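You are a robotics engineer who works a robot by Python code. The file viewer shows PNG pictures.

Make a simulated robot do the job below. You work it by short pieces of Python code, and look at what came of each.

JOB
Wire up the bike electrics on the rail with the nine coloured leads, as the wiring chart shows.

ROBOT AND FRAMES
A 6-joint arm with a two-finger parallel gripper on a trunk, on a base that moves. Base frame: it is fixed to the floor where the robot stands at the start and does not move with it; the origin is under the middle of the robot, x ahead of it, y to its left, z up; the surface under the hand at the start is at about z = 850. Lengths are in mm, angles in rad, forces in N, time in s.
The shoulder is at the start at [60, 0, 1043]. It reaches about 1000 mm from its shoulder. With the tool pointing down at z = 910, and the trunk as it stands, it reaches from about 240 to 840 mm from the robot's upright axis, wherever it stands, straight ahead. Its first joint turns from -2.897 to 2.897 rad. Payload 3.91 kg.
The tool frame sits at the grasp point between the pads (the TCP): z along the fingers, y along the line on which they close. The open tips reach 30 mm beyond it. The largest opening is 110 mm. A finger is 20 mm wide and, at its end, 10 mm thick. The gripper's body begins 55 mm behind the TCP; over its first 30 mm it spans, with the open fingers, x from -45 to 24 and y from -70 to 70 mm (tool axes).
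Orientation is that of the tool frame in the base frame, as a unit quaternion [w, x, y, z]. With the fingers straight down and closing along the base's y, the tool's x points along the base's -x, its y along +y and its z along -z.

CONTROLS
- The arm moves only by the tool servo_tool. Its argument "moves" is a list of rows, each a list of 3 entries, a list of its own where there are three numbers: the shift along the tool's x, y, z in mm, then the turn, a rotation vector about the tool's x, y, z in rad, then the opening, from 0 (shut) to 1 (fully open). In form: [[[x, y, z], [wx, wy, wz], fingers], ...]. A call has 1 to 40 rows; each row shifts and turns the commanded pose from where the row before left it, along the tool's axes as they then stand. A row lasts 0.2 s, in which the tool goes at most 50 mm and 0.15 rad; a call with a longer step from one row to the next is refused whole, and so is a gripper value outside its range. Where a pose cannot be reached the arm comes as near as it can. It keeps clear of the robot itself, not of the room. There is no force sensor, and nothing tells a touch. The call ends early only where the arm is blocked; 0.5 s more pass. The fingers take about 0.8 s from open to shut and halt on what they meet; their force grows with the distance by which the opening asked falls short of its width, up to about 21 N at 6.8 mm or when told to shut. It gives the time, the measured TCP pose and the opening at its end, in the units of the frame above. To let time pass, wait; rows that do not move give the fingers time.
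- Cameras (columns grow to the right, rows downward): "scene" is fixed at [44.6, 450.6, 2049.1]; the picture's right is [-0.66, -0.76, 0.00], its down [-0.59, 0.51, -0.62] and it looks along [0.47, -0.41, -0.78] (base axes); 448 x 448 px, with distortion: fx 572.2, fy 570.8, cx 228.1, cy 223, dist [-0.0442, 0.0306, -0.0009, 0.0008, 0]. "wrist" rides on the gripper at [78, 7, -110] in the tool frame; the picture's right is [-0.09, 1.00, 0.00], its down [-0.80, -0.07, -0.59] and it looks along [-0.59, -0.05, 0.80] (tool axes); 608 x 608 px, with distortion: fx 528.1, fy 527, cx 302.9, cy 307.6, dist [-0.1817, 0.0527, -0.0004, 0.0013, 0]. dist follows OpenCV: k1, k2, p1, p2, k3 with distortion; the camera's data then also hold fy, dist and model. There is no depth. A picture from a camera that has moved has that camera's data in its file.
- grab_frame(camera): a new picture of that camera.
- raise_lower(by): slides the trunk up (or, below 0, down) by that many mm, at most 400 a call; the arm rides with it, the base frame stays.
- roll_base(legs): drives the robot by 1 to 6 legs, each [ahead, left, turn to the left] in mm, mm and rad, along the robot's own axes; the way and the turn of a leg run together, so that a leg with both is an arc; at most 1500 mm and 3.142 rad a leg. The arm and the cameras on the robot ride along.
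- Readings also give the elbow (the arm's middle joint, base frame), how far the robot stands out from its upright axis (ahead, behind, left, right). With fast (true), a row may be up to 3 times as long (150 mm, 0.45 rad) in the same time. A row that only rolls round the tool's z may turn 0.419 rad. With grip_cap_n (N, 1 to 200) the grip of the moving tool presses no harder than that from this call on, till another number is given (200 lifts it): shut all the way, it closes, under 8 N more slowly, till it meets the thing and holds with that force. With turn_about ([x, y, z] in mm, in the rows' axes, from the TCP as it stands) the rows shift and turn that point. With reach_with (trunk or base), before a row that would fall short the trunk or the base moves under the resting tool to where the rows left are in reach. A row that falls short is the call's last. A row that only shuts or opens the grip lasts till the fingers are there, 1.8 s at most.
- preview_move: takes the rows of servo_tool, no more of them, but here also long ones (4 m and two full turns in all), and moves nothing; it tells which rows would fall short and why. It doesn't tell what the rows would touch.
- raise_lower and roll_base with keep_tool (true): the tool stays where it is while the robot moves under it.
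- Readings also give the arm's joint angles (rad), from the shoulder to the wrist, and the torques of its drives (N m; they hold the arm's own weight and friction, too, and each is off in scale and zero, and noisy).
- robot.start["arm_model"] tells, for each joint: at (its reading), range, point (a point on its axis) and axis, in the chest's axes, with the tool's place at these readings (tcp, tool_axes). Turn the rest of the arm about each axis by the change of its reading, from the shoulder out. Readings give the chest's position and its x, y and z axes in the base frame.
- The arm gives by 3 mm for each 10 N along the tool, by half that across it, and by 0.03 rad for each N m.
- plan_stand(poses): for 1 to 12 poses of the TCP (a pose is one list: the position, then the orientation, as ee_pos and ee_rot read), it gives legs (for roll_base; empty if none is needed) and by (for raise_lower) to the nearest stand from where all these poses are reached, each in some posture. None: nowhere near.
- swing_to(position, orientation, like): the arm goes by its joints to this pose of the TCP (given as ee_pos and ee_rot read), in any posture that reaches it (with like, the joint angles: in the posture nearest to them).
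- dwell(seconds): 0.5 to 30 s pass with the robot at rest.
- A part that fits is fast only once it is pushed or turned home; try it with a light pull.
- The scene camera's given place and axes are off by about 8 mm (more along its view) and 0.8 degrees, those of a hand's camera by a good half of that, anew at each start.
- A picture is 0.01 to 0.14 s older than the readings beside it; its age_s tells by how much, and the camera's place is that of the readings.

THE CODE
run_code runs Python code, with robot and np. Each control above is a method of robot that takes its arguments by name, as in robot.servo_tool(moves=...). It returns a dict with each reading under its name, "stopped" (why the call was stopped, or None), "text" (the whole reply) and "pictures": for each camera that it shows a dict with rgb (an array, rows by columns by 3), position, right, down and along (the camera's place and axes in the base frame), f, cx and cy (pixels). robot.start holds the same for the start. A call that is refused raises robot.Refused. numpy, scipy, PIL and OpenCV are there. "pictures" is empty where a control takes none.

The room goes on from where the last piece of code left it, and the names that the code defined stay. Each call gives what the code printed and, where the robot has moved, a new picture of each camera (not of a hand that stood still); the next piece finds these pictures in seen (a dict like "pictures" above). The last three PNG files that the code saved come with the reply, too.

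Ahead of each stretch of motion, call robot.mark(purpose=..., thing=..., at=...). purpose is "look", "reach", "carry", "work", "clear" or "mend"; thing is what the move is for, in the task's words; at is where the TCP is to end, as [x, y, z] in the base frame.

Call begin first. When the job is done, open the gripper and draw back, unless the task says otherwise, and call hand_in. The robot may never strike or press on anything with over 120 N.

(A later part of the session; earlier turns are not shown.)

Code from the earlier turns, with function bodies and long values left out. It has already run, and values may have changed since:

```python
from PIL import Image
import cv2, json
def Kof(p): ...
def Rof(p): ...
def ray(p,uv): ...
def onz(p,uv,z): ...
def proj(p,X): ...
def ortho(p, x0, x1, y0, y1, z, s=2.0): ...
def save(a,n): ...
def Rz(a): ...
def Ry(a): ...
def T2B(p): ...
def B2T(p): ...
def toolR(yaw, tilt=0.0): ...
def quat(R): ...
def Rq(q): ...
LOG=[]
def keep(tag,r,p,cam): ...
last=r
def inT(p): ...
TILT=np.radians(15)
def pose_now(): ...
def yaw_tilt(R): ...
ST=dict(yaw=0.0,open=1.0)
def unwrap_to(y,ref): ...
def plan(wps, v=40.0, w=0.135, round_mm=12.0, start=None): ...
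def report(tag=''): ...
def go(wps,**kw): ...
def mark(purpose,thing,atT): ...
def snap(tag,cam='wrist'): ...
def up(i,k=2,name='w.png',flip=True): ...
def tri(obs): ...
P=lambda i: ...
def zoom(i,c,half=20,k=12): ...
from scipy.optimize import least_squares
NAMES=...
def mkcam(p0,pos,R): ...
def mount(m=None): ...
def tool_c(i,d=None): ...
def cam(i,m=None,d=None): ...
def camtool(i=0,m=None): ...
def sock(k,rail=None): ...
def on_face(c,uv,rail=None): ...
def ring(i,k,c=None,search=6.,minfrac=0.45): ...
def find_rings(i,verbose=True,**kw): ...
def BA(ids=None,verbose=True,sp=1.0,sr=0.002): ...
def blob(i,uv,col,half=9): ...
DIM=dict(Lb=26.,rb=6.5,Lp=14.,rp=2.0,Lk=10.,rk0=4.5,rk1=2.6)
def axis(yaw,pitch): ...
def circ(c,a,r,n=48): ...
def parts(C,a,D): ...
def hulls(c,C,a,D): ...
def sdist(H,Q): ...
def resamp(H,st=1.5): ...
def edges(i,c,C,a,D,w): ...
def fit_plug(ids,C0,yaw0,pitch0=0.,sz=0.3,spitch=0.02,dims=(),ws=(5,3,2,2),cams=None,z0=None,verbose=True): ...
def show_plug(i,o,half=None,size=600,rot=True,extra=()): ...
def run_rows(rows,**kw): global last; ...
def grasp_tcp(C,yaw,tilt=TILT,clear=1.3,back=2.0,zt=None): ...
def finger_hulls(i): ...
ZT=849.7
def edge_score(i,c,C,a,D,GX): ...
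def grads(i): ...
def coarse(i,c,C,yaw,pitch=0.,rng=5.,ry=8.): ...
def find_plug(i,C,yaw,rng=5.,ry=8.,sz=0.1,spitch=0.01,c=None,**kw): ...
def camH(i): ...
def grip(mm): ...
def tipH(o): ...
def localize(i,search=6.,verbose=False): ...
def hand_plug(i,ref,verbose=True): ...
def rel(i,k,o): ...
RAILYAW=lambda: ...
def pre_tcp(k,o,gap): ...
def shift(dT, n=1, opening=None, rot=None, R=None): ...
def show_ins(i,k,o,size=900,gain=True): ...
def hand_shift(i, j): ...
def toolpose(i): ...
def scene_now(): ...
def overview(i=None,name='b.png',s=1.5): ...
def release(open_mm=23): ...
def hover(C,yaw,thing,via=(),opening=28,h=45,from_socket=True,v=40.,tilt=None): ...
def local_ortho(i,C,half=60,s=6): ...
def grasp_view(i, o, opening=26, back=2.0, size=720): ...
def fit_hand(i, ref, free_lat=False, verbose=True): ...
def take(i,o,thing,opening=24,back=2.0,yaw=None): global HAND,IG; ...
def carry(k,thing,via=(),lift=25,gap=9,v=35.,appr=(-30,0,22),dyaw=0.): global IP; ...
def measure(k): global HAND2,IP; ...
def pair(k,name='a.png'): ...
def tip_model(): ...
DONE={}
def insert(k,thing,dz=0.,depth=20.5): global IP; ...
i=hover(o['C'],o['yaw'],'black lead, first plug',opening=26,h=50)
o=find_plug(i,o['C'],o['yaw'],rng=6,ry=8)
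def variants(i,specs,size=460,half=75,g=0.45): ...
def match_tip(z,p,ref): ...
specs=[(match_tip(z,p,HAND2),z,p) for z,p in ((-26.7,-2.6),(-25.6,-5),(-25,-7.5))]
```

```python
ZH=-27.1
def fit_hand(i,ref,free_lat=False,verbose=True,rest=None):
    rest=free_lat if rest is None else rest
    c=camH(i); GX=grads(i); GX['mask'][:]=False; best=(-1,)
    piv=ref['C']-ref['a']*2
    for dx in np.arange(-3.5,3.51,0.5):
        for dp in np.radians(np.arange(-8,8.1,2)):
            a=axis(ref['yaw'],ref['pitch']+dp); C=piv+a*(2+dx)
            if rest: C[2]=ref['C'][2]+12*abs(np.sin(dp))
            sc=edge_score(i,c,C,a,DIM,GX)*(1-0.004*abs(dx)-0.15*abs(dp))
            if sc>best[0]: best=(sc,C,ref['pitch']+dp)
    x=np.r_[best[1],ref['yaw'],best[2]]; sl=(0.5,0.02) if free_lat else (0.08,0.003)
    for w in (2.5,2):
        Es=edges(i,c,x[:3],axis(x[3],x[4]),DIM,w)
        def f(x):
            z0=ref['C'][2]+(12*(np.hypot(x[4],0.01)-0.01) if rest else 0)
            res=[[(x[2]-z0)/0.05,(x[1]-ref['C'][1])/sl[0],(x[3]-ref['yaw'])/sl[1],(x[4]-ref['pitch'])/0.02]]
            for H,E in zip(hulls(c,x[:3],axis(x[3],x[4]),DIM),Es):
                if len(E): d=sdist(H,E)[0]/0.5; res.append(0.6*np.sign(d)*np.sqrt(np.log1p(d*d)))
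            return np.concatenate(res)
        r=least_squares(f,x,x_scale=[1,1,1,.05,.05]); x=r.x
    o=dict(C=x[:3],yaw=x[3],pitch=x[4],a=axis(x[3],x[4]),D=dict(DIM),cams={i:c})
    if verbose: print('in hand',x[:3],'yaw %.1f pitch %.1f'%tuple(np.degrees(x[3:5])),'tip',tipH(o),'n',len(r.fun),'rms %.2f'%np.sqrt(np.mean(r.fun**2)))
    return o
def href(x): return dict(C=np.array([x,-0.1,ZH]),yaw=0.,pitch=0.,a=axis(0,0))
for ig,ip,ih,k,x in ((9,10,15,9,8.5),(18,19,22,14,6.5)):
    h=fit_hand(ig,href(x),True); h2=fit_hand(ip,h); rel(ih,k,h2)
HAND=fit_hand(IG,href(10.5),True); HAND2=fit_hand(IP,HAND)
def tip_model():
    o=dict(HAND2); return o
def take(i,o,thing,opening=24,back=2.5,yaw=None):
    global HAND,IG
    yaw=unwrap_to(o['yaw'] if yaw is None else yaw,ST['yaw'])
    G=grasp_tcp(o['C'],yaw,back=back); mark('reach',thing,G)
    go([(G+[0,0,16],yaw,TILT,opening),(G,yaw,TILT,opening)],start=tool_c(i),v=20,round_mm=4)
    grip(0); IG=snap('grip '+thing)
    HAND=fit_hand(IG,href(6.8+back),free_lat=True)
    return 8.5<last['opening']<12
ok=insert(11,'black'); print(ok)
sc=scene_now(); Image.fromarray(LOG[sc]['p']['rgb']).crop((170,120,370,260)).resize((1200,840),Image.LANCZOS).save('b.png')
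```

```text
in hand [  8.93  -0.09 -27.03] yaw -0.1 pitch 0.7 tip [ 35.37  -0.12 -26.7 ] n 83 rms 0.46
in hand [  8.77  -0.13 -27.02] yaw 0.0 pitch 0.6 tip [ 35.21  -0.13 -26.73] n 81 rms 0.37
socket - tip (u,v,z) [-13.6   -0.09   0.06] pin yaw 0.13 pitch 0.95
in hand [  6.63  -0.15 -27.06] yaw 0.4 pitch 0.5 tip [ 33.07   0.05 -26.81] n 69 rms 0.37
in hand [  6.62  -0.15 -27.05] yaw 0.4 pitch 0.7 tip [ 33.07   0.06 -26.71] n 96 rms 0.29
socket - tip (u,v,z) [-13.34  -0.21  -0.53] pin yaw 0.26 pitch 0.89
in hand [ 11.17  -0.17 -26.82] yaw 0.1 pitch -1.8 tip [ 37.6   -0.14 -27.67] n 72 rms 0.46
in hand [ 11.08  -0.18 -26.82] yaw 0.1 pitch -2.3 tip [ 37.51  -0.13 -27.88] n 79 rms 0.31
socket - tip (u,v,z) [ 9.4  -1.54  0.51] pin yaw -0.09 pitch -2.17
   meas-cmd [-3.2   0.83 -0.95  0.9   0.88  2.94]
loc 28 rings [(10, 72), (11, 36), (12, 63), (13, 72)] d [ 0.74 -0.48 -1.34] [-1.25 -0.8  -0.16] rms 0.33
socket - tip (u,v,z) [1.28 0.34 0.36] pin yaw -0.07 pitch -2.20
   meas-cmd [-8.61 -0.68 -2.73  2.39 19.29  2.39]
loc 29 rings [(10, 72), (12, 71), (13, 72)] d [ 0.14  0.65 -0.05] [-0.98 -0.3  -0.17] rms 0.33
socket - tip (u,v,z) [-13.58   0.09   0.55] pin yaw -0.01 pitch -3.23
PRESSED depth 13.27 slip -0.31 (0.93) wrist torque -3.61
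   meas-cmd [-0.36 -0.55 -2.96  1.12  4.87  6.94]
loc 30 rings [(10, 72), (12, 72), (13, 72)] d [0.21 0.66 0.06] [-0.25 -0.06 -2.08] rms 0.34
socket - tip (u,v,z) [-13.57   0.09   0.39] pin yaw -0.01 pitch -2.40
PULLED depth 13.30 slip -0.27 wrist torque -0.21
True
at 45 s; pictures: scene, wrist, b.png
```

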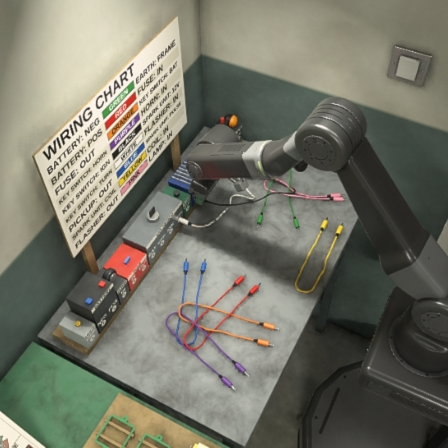

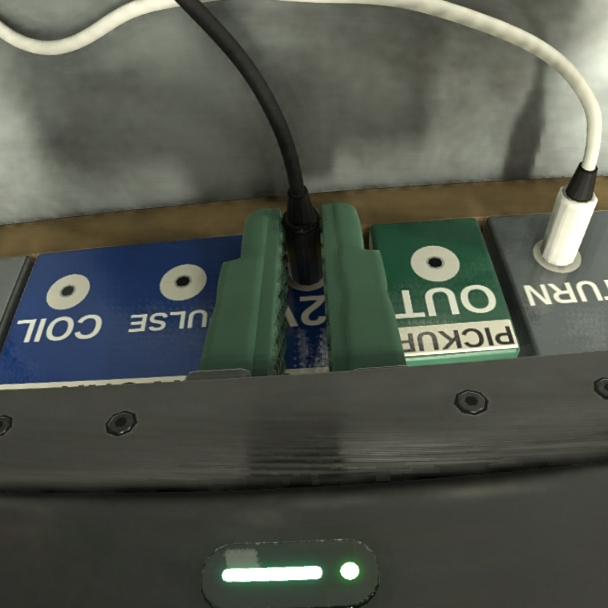

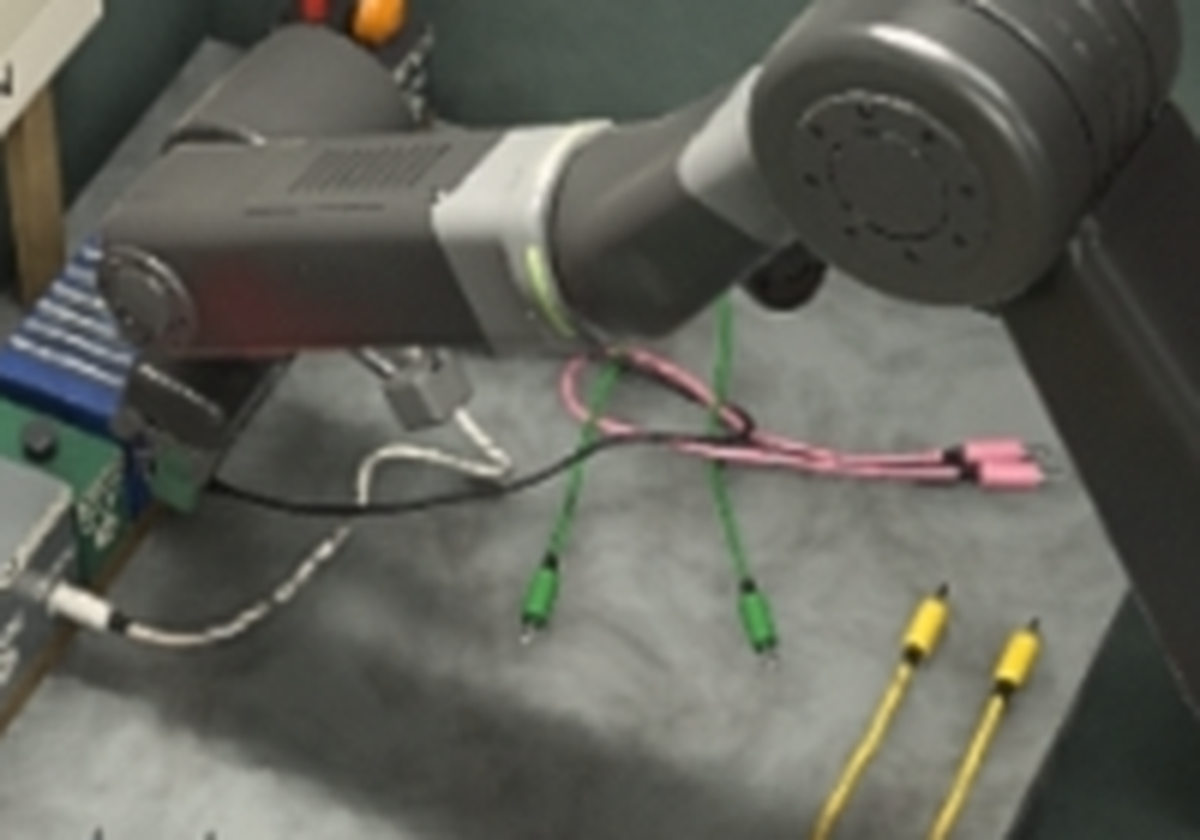

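```python
t0=last['joint torques'][5]; run_rows(shift([-1.5,0,0],1)); j=snap('pull'); localize(j); e,_=rel(j,11,HAND2); print(last['joint torques'][5],t0,hand_shift(j,IP))
assert e[0]<-13.0
release()
p,_=pose_now(); mark('reach','black lead, second plug',[690,-595,883])
go([(p+[-3,0,20],0,TILT,23),(p+[-22,-3,50],0,TILT,23),([620,-490,1005],0,TILT,50),([565,-565,1010],0,TILT,70)],round_mm=10)
i=snap('over B1'); up(i)
```

```text
meas-cmd [ 1.01 -0.62 -3.06  0.27 -1.02  4.84]
loc 32 rings [(10, 72), (12, 72), (13, 72)] d [-0.3   0.54 -0.22] [-0.17 -0.11 -1.29] rms 0.32
socket - tip (u,v,z) [-13.58   0.09   0.36] pin yaw -0.03 pitch -2.06
0.48 -0.56 (np.float64(-0.23572134519683757), np.int64(0), 0.9040547013282776)
   meas-cmd [ 0.14 -0.39 -1.06 -2.21  5.77  2.15]
opening 22.7
   meas-cmd [-4.39 -1.17 -1.54  2.54  1.3   4.46]
go(8) t 48.1 pos [ 559.66 -565.64 1008.3 ] yaw 0.13 tilt 15.26 roll 0.27 open 69.6 q [0.428, 0.593, 0.0, 1.457, 0.152, 0.852, -0.511]
   err [-5.34 -0.64 -1.7 ]
at 48 s; pictures: scene, wrist, w.png
```

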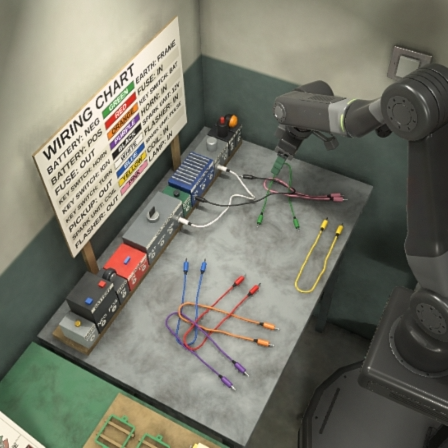

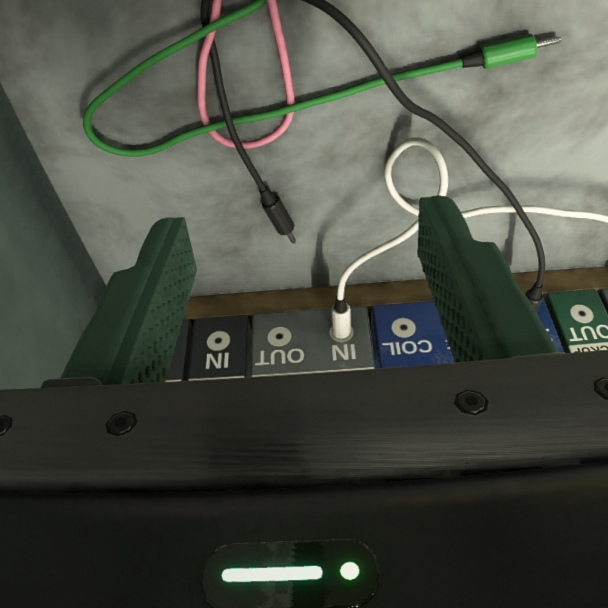

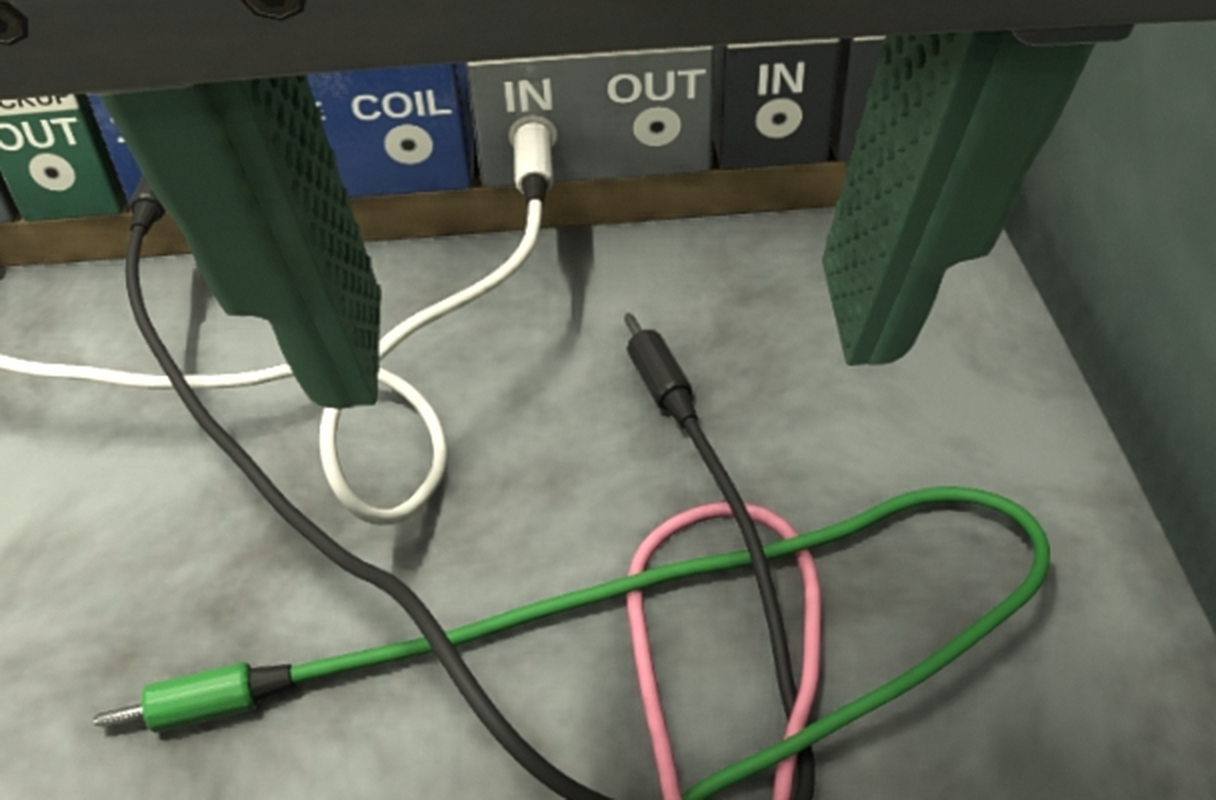

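```python
localize(i); C=onz(cam(i),(278,213),ZT+6); o=find_plug(i,C,np.radians(22),rng=5)
i=hover(o['C'],o['yaw'],'black lead, second plug',opening=24,h=50,from_socket=False,via=[([630,-580,965],o['yaw']*0.8,TILT,26)])
o=find_plug(i,o['C'],o['yaw'],rng=5,ry=4)
save(grasp_view(i,o,24,back=2.5,size=560),'a.png')
```

```text
loc 33 rings [(10, 72), (13, 72), (15, 70), (16, 72)] d [0.65 0.47 0.23] [-0.73 -0.35 -0.66] rms 0.19
plug [ 670.75 -584.73  855.7 ] yaw 16.7 pitch -0.1 {} n 97 rms 0.32
   meas-cmd [-1.77  1.55 -1.09 -4.51  6.28  6.47]
go(5) t 49.6 pos [ 664.59 -585.29  933.  ] yaw 16.81 tilt 14.61 roll -0.31 open 24.5 q [0.405, 0.904, 0.0, 1.126, 0.199, 0.918, -0.799]
   err [2.62 2.07 0.64]
plug [ 670.42 -584.27  855.67] yaw 16.0 pitch -0.5 {} n 154 rms 0.44
at 50 s; pictures: scene, wrist, a.png
```

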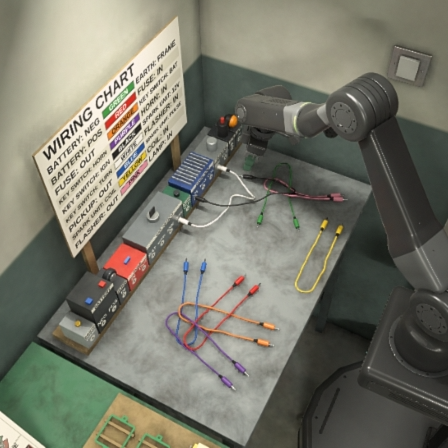

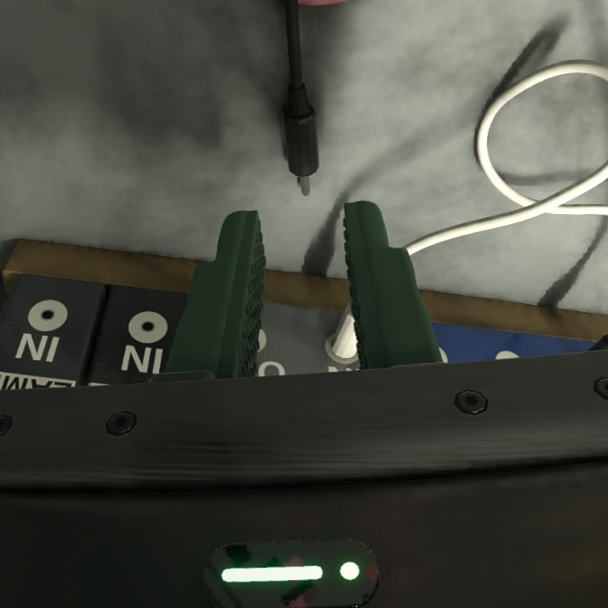

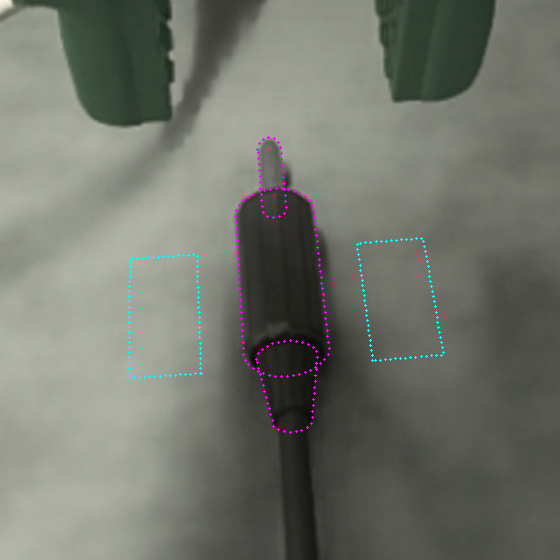

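```python
def insert(k,thing,dz=0.,depth=20.5):
    global IP
    o=tip_model(); e,_=rel(IP,k,o); e[2]+=dz
    mark('work','press the %s plug into %s'%(thing,NAMES[k]),pre_tcp(k,o,-13))
    for it in range(2):
        if max(abs(e[1]),abs(e[2]))<0.8 and e[0]<6: break
        run_rows(shift([max(e[0]-3,0),e[1],e[2]],2 if e[0]>5 else 1))
        IP=snap('near %d'%k); localize(IP); e,_=rel(IP,k,o); e[2]+=dz
    run_rows(shift([e[0]-1,e[1],e[2]],1)+shift([4,0,0],2)+shift([depth+1-4,0,0],4))
    i=snap('home %d'%k); localize(i); e1,_=rel(i,k,o); sh=hand_shift(i,IP); tq=last['joint torques'][5]
    d1=-e1[0]+sh[0]; print('PRESSED depth %.2f slip %.2f (%.2f) wrist torque %.2f'%(d1,sh[0],sh[2],tq))
    if d1<12.4 or abs(sh[0])>2.5: print('NOT HOME'); save(show_ins(i,k,o,600),'a.png'); return False
    mark('work','light pull on the %s plug'%thing,pre_tcp(k,o,-12))
    run_rows(shift([-np.clip(2.05*(0.6-tq),7.5,12),0,0],3))
    j=snap('pull %d'%k); localize(j); e2,_=rel(j,k,o); sh=hand_shift(j,IP); d2=-e2[0]+sh[0]
    print('PULLED depth %.2f slip %.2f wrist torque %.2f'%(d2,sh[0],last['joint torques'][5]))
    DONE[k]=dict(thing=thing,d1=d1,d2=d2,res=e2,ig=IG)
    return d2>d1-0.6
if take(i,o,'black lead, second plug',24,back=2.0):
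    k=8; e,aT=carry(k,'black lead',via=[([640,-540,965],22),([630,-350,965],22)],lift=45,appr=(-30,-3,26),dyaw=5,v=30)
    pair(k)
sc=overview()
```

```text
meas-cmd [-1.69 -2.21 -1.53 -5.46  3.71 -0.79]
go(4) t 50.7 pos [ 661.75 -589.55  882.  ] yaw 15.63 tilt 15.12 roll -0.08 open 24.5 q [0.414, 0.974, 0.0, 1.15, 0.223, 0.82, -0.82]
   err [ 0.14 -2.77 -0.36]
   meas-cmd [-1.42 -1.78 -1.63 -5.46  3.71 -0.79]
opening 10.5
in hand [  9.35  -0.19 -26.97] yaw 0.3 pitch -1.0 tip [ 35.79  -0.03 -27.45] n 69 rms 0.38
   meas-cmd [-2.2  -2.18 -1.67  0.48  1.29 -0.46]
go(15) t 55.7 pos [ 701.7  -299.88  921.9 ] yaw -0.22 tilt 15.14 roll 0.34 open 10.5 q [-0.12, 0.848, 0.0, 1.325, -0.042, 0.703, 0.155]
   err [-1.16 -0.58  1.7 ]
loc 36 rings [(6, 72), (7, 72), (8, 43), (10, 72)] d [0.09 0.55 0.04] [-0.77  0.34  1.72] rms 0.26
boot shift [0.55 1.   0.79]
in hand [  9.18  -0.18 -26.97] yaw 0.4 pitch -1.0 tip [ 35.62   0.01 -27.44] n 83 rms 0.36
socket - tip (u,v,z) [ 9.83 -0.47 -2.51] pin yaw 0.23 pitch -0.88
at 56 s; pictures: scene, wrist, a.png, b.png
```

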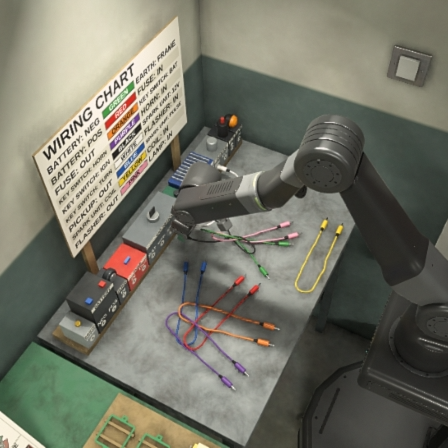

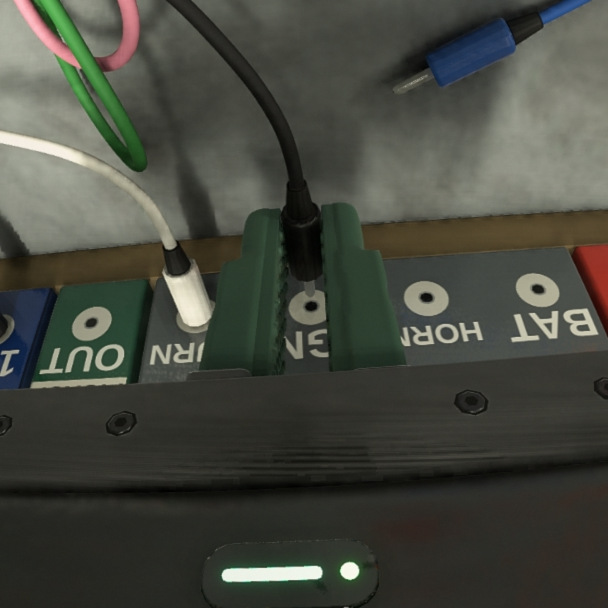

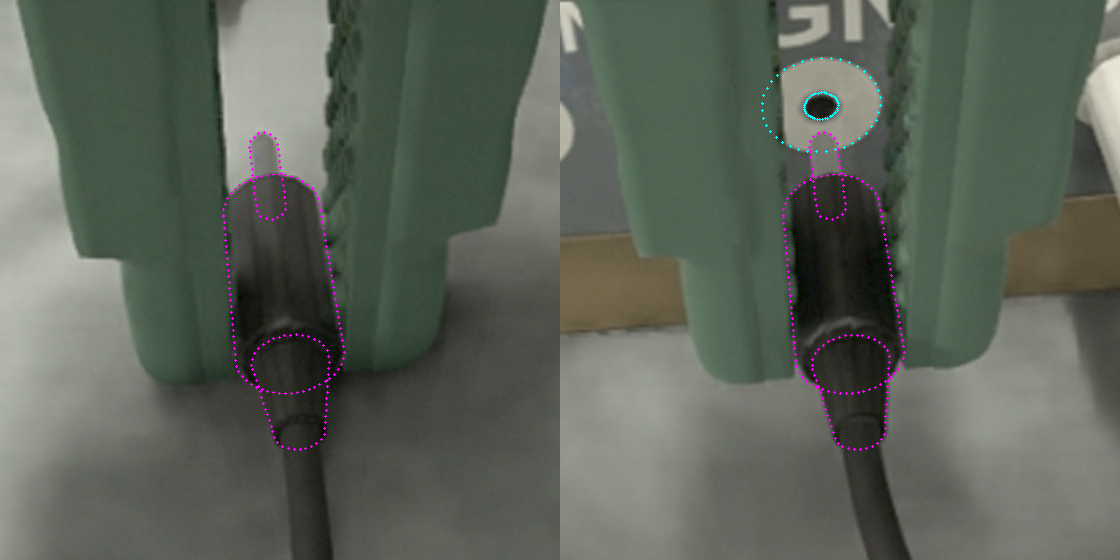

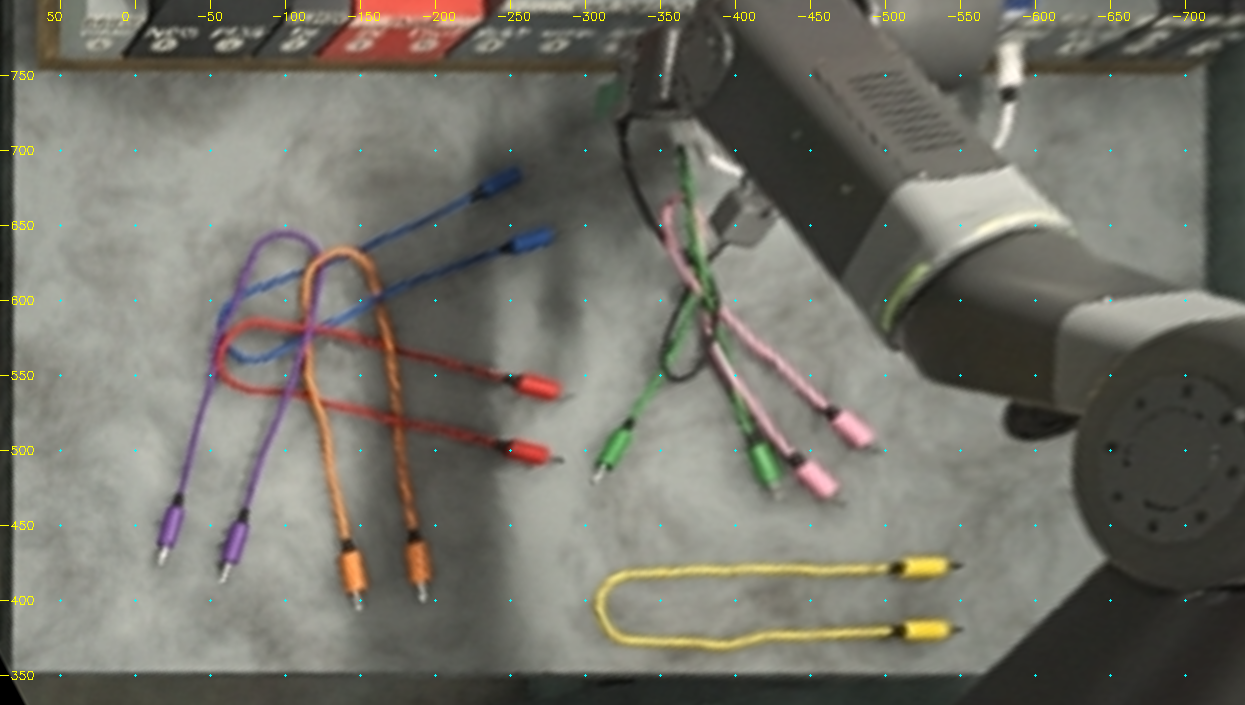

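```python
ok=insert(8,'black'); print(ok)
```

```text
socket - tip (u,v,z) [ 9.83 -0.47 -2.51] pin yaw 0.23 pitch -0.88
   meas-cmd [-1.16 -1.35 -2.47  0.74  1.25 -2.41]
loc 38 rings [(6, 72), (7, 72), (8, 38), (10, 71)] d [-0.93  0.54  0.17] [-0.85  0.29 -0.73] rms 0.24
socket - tip (u,v,z) [ 2.97 -0.12  1.11] pin yaw 0.09 pitch -0.91
   meas-cmd [-2.41 -0.85 -2.27  0.85  3.24 -0.41]
loc 39 rings [(6, 72), (7, 72), (8, 41), (10, 72)] d [0.11 0.01 0.37] [-1.23 -0.43 -1.42] rms 0.27
socket - tip (u,v,z) [ 3.18  0.13 -0.31] pin yaw 0.08 pitch -0.91
   meas-cmd [-8.67 -1.45 -1.44 -5.35 14.51  0.78]
loc 40 rings [(6, 72), (7, 72), (10, 72)] d [-0.4  -0.04 -0.39] [-0.02  0.1  -0.66] rms 0.22
socket - tip (u,v,z) [-13.53  -0.07   0.29] pin yaw 0.17 pitch -1.62
PRESSED depth 13.43 slip -0.10 (0.96) wrist torque -3.11
   meas-cmd [-1.47 -1.4  -1.73 -4.35 -0.09  3.23]
loc 41 rings [(6, 72), (7, 72), (10, 72)] d [-0.44  0.26 -0.17] [ 0.25 -0.14 -2.27] rms 0.25
socket - tip (u,v,z) [-13.54  -0.07   0.21] pin yaw 0.22 pitch -0.80
PULLED depth 13.43 slip -0.11 wrist torque 0.15
True
at 60 s; pictures: scene, wrist
```

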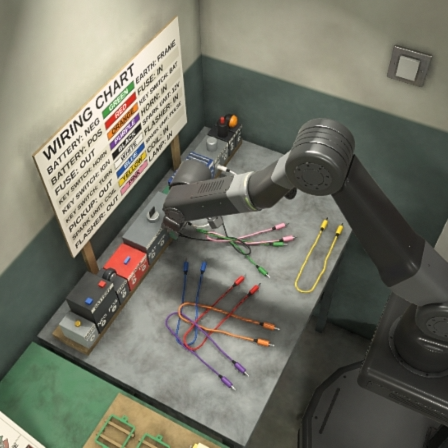

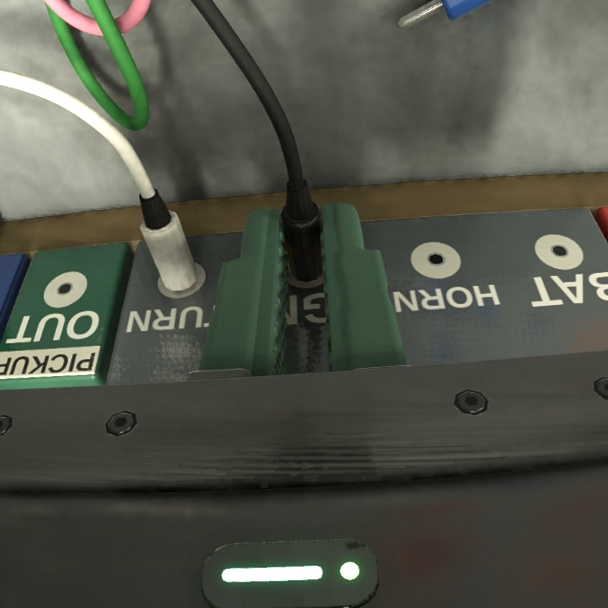

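```python
release()
p,_=pose_now(); mark('reach','green and pink leads',[490,-380,975])
go([(p+[-3,0,20],0,TILT,23),(p+[-22,0,50],0,TILT,23),([620,-330,995],0,TILT,60),([505,-375,985],0,TILT,100)],round_mm=10)
i=snap('over tangle'); localize(i); im=LOG[i]['p']['rgb']
Image.fromarray(im[0:330,120:480]).resize((1260,1155),Image.LANCZOS).rotate(180).save('w.png')
sc=scene_now()
```

```text
meas-cmd [-2.57 -0.65 -1.53 -4.09 -0.13  1.28]
opening 22.6
   meas-cmd [-1.84 -0.87 -2.15 -0.92 -2.29  3.36]
go(8) t 62.5 pos [ 505.65 -375.21  984.1 ] yaw 0.12 tilt 15.12 roll 0.18 open 99.6 q [0.023, 0.421, 0.0, 1.862, 0.017, 0.597, -0.031]
   err [ 0.65 -0.21 -0.9 ]
no rings
at 62 s; pictures: scene, wrist, w.png
```

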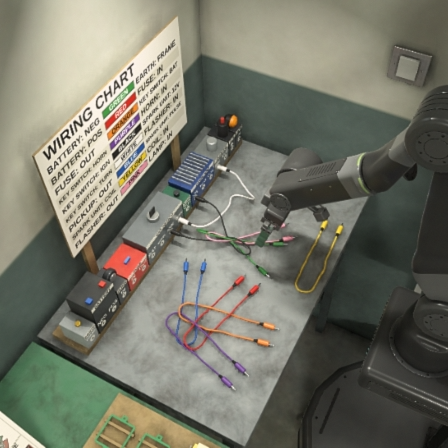

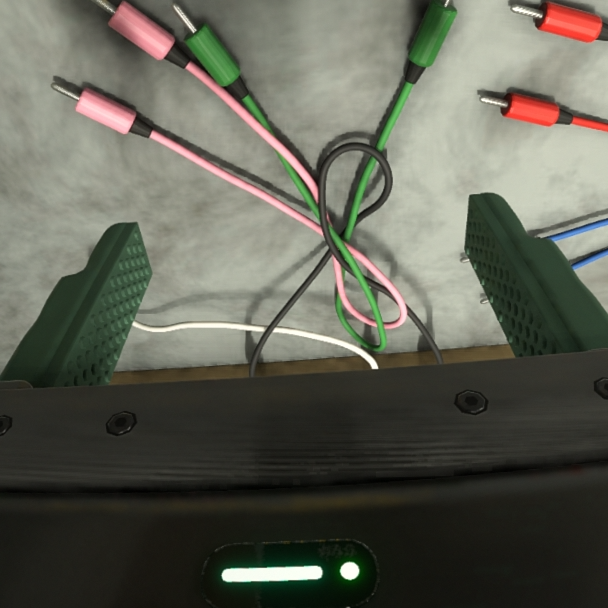

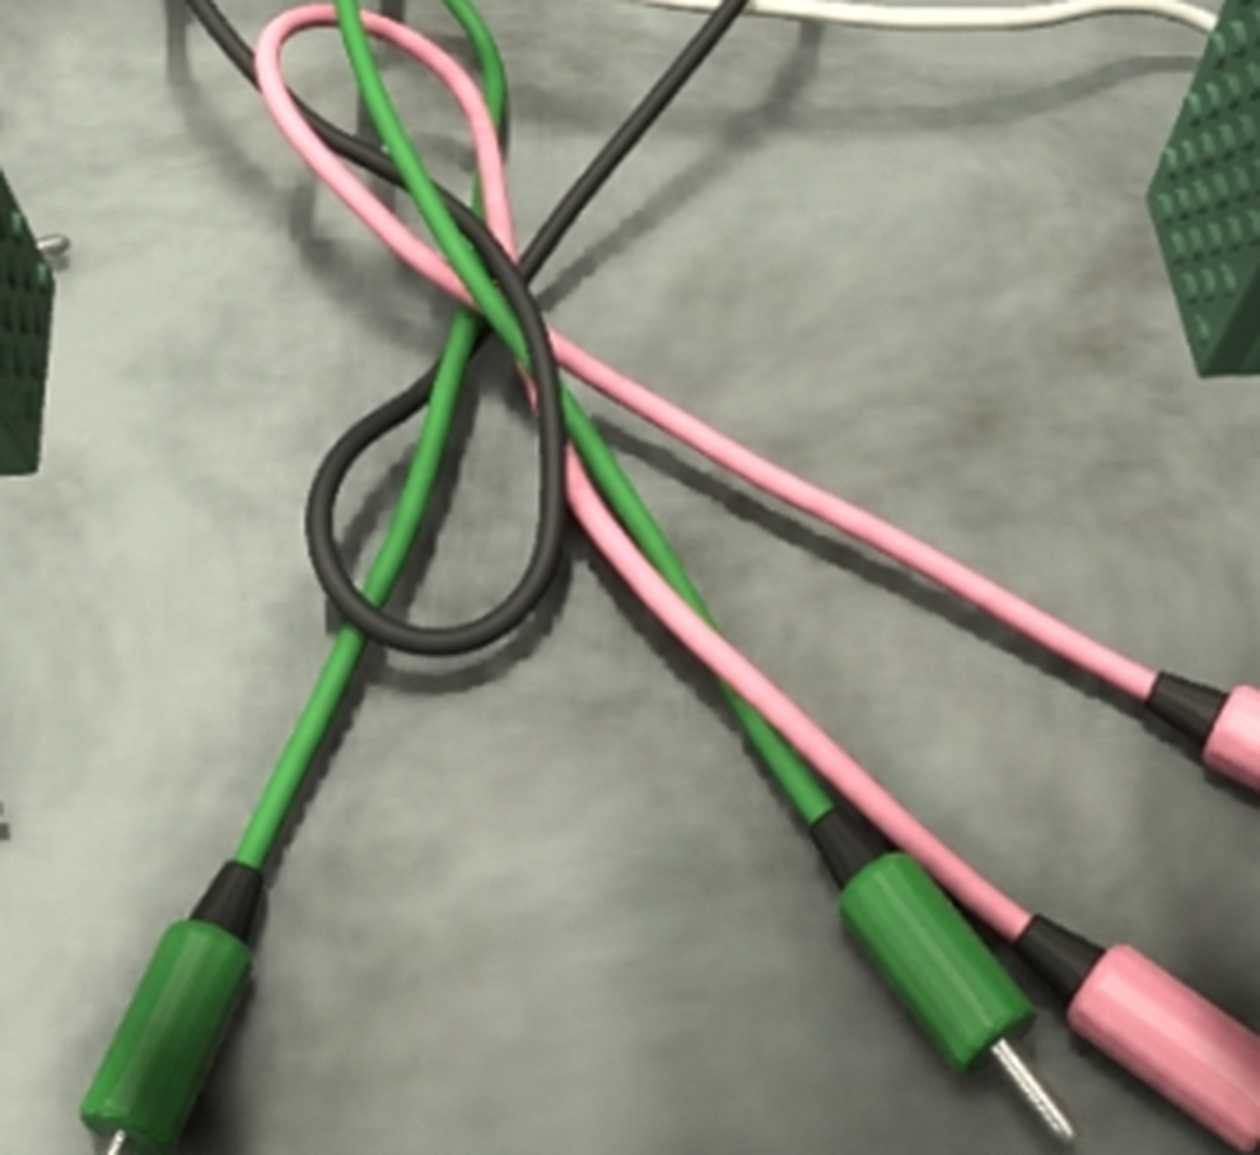

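```python
print([(n,LOG[n]['tag']) for n in range(36,len(LOG))])
IT=42
def crop(i,x0,y0,x1,y1,k,st=20,g=0.85):
    a=cv2.resize(LOG[i]['p']['rgb'][y0:y1,x0:x1],None,fx=k,fy=k,interpolation=cv2.INTER_CUBIC); a=(255*(a/255)**g).astype('u1')
    for x in range((x0//st+1)*st,x1,st):
        c=int((x-x0+.5)*k); cv2.line(a,(c,0),(c,6),(255,255,0),1); cv2.putText(a,str(x),(c-12,18),0,0.38,(255,255,0),1)
        for y in range((y0//st+1)*st,y1,st): cv2.circle(a,(c,int((y-y0+.5)*k)),1,(0,255,255),-1)
    for y in range((y0//st+1)*st,y1,st):
        c=int((y-y0+.5)*k); cv2.putText(a,str(y),(2,c+4),0,0.38,(255,255,0),1)
    return a
save(crop(42,280,130,450,380,4),'a.png')
save(np.vstack([crop(36,0,0,260,230,3),crop(41,0,0,260,150,3)]),'b.png')
save(crop(43,170,200,280,285,9,st=10),'c.png')
```

```text
[(36, 'pre 8'), (37, 'scene'), (38, 'near 8'), (39, 'near 8'), (40, 'home 8'), (41, 'pull 8'), (42, 'over tangle'), (43, 'scene')]
at 62 s; pictures: a.png, b.png, c.png
```

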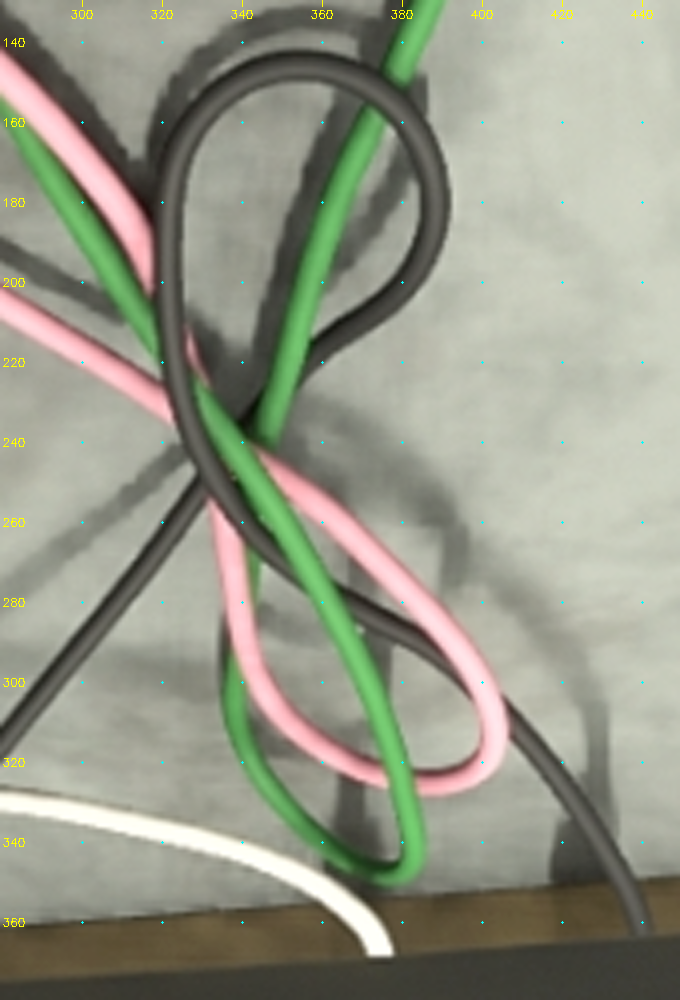

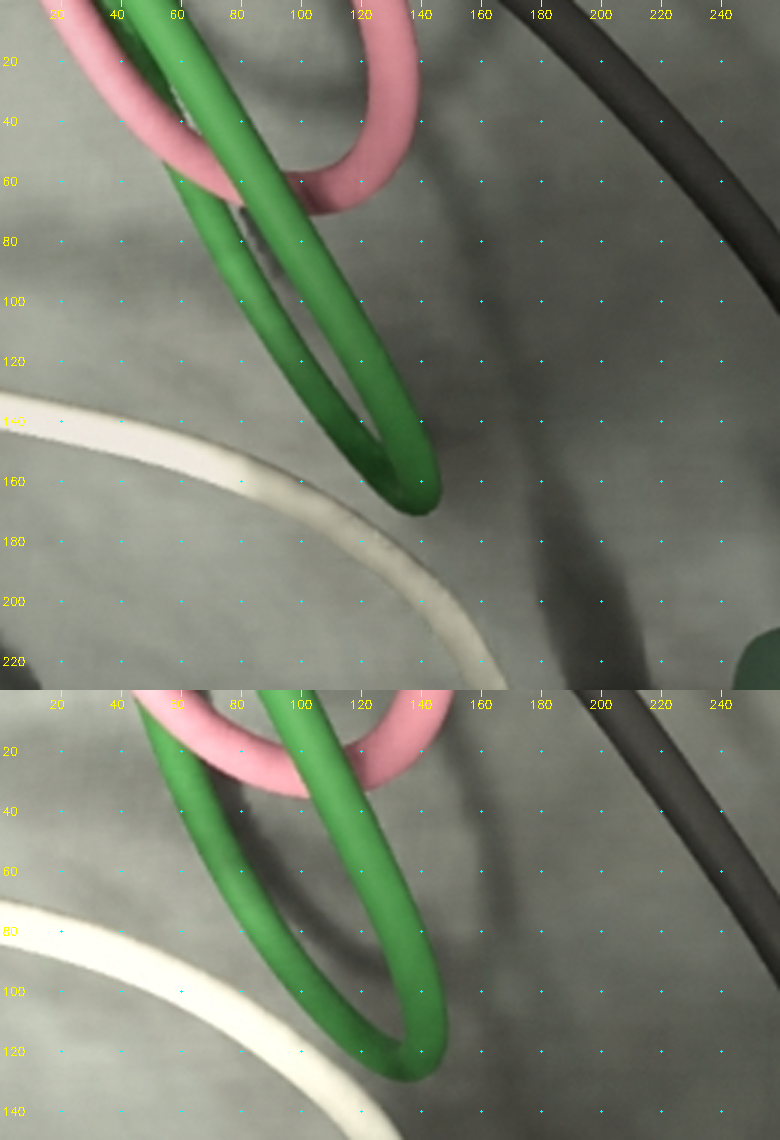

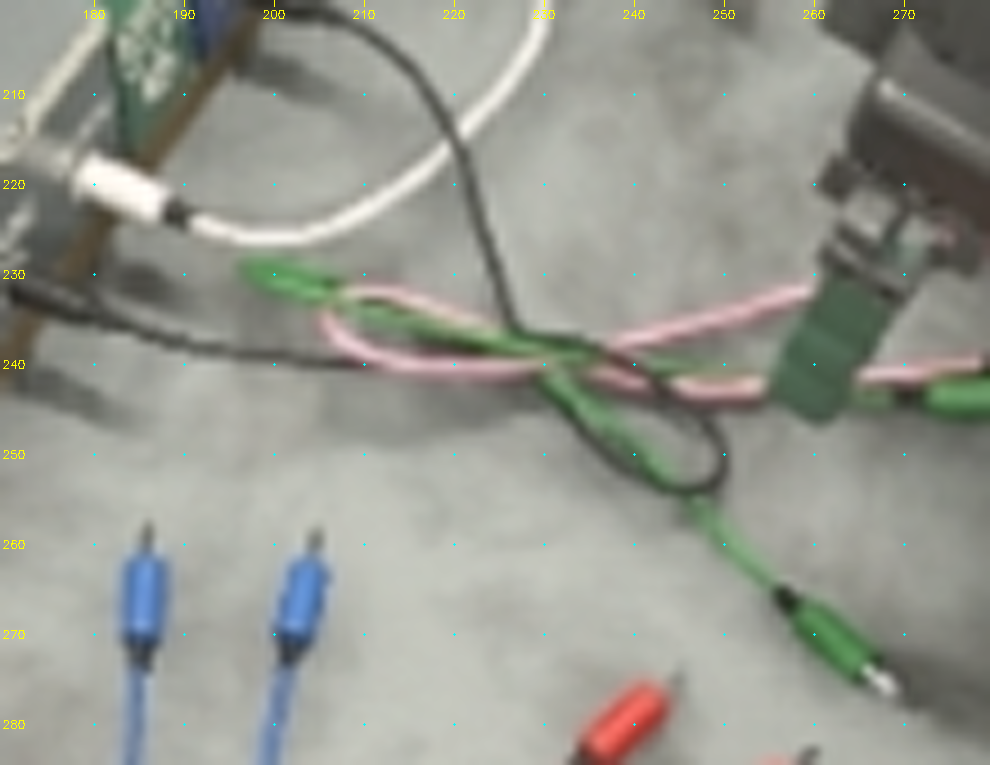

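```python
def curve3d(iA,ptsA,iB,polyB,zr=(851,930)):
    # for points of a strand in picture A, the depth at which they fall on the strand's line in picture B
    cA,cB=cam(iA),cam(iB); polyB=np.array(polyB,float)
    s=np.r_[0,np.cumsum(np.linalg.norm(np.diff(polyB,axis=0),axis=1))]; t=np.arange(0,s[-1],0.2); PB=np.c_[np.interp(t,s,polyB[:,0]),np.interp(t,s,polyB[:,1])]
    out=[]
    for uv in ptsA:
        zs=np.arange(*zr,0.5); X=np.array([onz(cA,uv,z) for z in zs]); q=proj(cB,X)
        d=np.linalg.norm(q[:,None]-PB[None],axis=2).min(1); j=d.argmin(); out.append(X[j]); print(uv,X[j],'miss %.1f'%d[j])
    return np.array(out)
print('green top'); GT=curve3d(42,[(333,233),(346,250),(358,270),(368,290),(376,310),(381,328),(383,341)],43,[(197,229.5),(200,231),(205,233),(210,234.5),(216,236),(222,237.5),(228,238.5),(236,239.5),(245,240.5)])
print('green top (41)'); curve3d(42,[(376,310),(381,328),(383,341)],41,[(96,0),(108,25),(122,55),(134,82),(141,105),(141,118)])
print('green low (41)'); curve3d(42,[(338,300),(341,316),(350,330),(362,342),(375,348)],41,[(50,0),(58,25),(70,52),(85,80),(103,104),(120,119),(134,124)])
print('pink west'); PW=curve3d(42,[(350,248),(365,260),(380,277),(394,295),(403,310),(398,322)],43,[(206,233),(206,236),(209,238.5),(215,240),(222,240.3),(228,240),(235,238)])
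print('pink apex (41)'); curve3d(42,[(355,314),(370,322),(385,325),(398,322)],41,[(50,-3),(70,15),(90,26),(108,28),(125,22),(138,8),(143,-3)])
print('pink east'); curve3d(42,[(335,260),(338,280),(343,300)],43,[(207,232),(211,231.7),(216,233),(222,235.5),(228,238)])
print('black west'); curve3d(42,[(438,358),(425,335),(405,308),(385,290),(360,276),(340,258),(326,230),(322,200),(325,165),(355,146),(385,165)],43,[(172,232),(182,235),(190,237.5),(200,239),(210,240),(218,239),(226,237),(233,237.5),(240,240),(246,244),(250,250),(246,254),(240,252)])
print('white'); curve3d(42,[(375,365),(360,351),(330,339),(290,331),(240,327)],43,[(191,224),(197,225.7),(204,225.3),(212,222),(220,216),(227,208),(231,200)])
```

```text
green top
(333, 233) [ 591.43 -364.16  876.  ] miss 0.0
(346, 250) [ 600.59 -357.98  880.  ] miss 0.0
(358, 270) [ 615.27 -351.88  881.5 ] miss 0.1
(368, 290) [ 631.08 -346.4   883.  ] miss 0.0
(376, 310) [ 646.24 -341.84  886.  ] miss 0.1
(381, 328) [ 663.98 -338.36  886.5 ] miss 0.0
(383, 341) [ 676.78 -336.76  887.5 ] miss 0.0
green top (41)
(376, 310) [ 660.65 -340.16  875.  ] miss 15.4
(381, 328) [ 662.57 -338.53  887.5 ] miss 0.1
(383, 341) [ 676.78 -336.76  887.5 ] miss 0.3
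green low (41)
(338, 300) [ 667.29 -362.71  859.5 ] miss 0.1
(341, 316) [ 681.33 -361.32  862.  ] miss 0.1
(350, 330) [ 686.83 -356.1   870.  ] miss 0.2
(362, 342) [ 682.04 -349.52  883.5 ] miss 0.1
(375, 348) [ 664.24 -343.6   900.5 ] miss 0.4
pink west
(350, 248) [ 615.23 -354.71  864.5 ] miss 1.8
(365, 260) [ 612.06 -347.68  877.5 ] miss 1.2
(380, 277) [ 613.77 -340.91  889.  ] miss 0.0
(394, 295) [ 630.49 -332.5   888.5 ] miss 0.0
(403, 310) [ 643.59 -326.74  889.5 ] miss 0.1
(398, 322) [ 659.8  -328.16  886.  ] miss 0.0
pink apex (41)
(355, 314) [ 659.8  -353.37  877.5 ] miss 0.1
(370, 322) [ 667.9  -344.12  878.5 ] miss 0.2
(385, 325) [ 666.05 -335.39  883.  ] miss 0.2
(398, 322) [ 659.8  -328.16  886.  ] miss 3.4
pink east
(335, 260) [ 622.52 -363.53  866.  ] miss 0.1
(338, 280) [ 638.41 -362.42  867.5 ] miss 0.1
(343, 300) [ 653.33 -360.07  871.  ] miss 0.1
black west
(438, 358) [ 683.47 -303.29  899.  ] miss 0.1
(425, 335) [ 661.97 -313.15  895.5 ] miss 0.0
(405, 308) [ 606.45 -332.27  916.5 ] miss 0.1
(385, 290) [ 602.44 -341.08  907.5 ] miss 0.1
(360, 276) [ 610.6  -351.66  890.  ] miss 0.1
(340, 258) [ 606.32 -361.29  880.  ] miss 0.0
(326, 230) [ 593.2  -367.58  871.5 ] miss 0.1
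(322, 200) [ 577.27 -368.49  866.  ] miss 0.0
(325, 165) [ 563.43 -365.63  855.5 ] miss 0.1
(355, 146) [ 556.57 -350.03  851.  ] miss 2.1
(385, 165) [ 556.83 -337.39  868.  ] miss 0.5
white
(375, 365) [ 678.58 -343.54  903.5 ] miss 1.2
(360, 351) [ 683.93 -351.32  889.  ] miss 1.7
(330, 339) [ 719.49 -369.67  853.5 ] miss 0.0
(290, 331) [ 675.3  -394.88  875.5 ] miss 0.1
(240, 327) [ 669.08 -426.26  874.  ] miss 0.1
at 62 s; pictures: none, as the robot has not moved
```

```python
print('white'); curve3d(42,[(375,365),(360,351),(345,344),(330,339)],41,[(0,77),(40,86),(70,102),(95,122),(120,148),(140,180),(150,200)],zr=(865,905))
GA=np.array([680.,-337.,887.]); yawA=np.radians(5)
tcpA=GA+[0,0,30-6]
mark('mend','green lead, by its bend, out of the black loop',tcpA)
go([([620,-350,985],yawA,0.06,22),(tcpA+[0,0,30],yawA,0.,14)],round_mm=12)
i=snap('hover green bend'); localize(i); IA=i
a=crop(i,200,60,420,300,4)
c=cam(i)
for X in list(GT)+[GA]:
    q=proj(c,X); cv2.circle(a,(int((q[0]-200+.5)*4),int((q[1]-60+.5)*4)),3,(255,0,255),-1)
save(a,'a.png')
```

```text
white
(375, 365) [ 680.21 -343.38  902.5 ] miss 0.5
(360, 351) [ 690.08 -350.91  885.  ] miss 2.5
(345, 344) [ 676.94 -360.62  887.5 ] miss 0.4
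(330, 339) [ 674.55 -369.76  884.5 ] miss 0.4
   meas-cmd [-2.45 -1.1  -1.18  3.33 -0.88  0.33]
go(6) t 64.7 pos [ 679.41 -337.77  941.6 ] yaw 4.83 tilt -0.06 roll 0.25 open 13.5 q [-0.051, 0.867, 0.0, 1.187, 0.002, 1.089, -0.03]
   err [-0.59 -0.77  0.6 ]
loc 44 rings [(7, 42), (11, 35)] d [ 0.05 -0.61 -0.48] [-0.87  0.17  0.77] rms 0.37
at 65 s; pictures: scene, wrist, a.png
```

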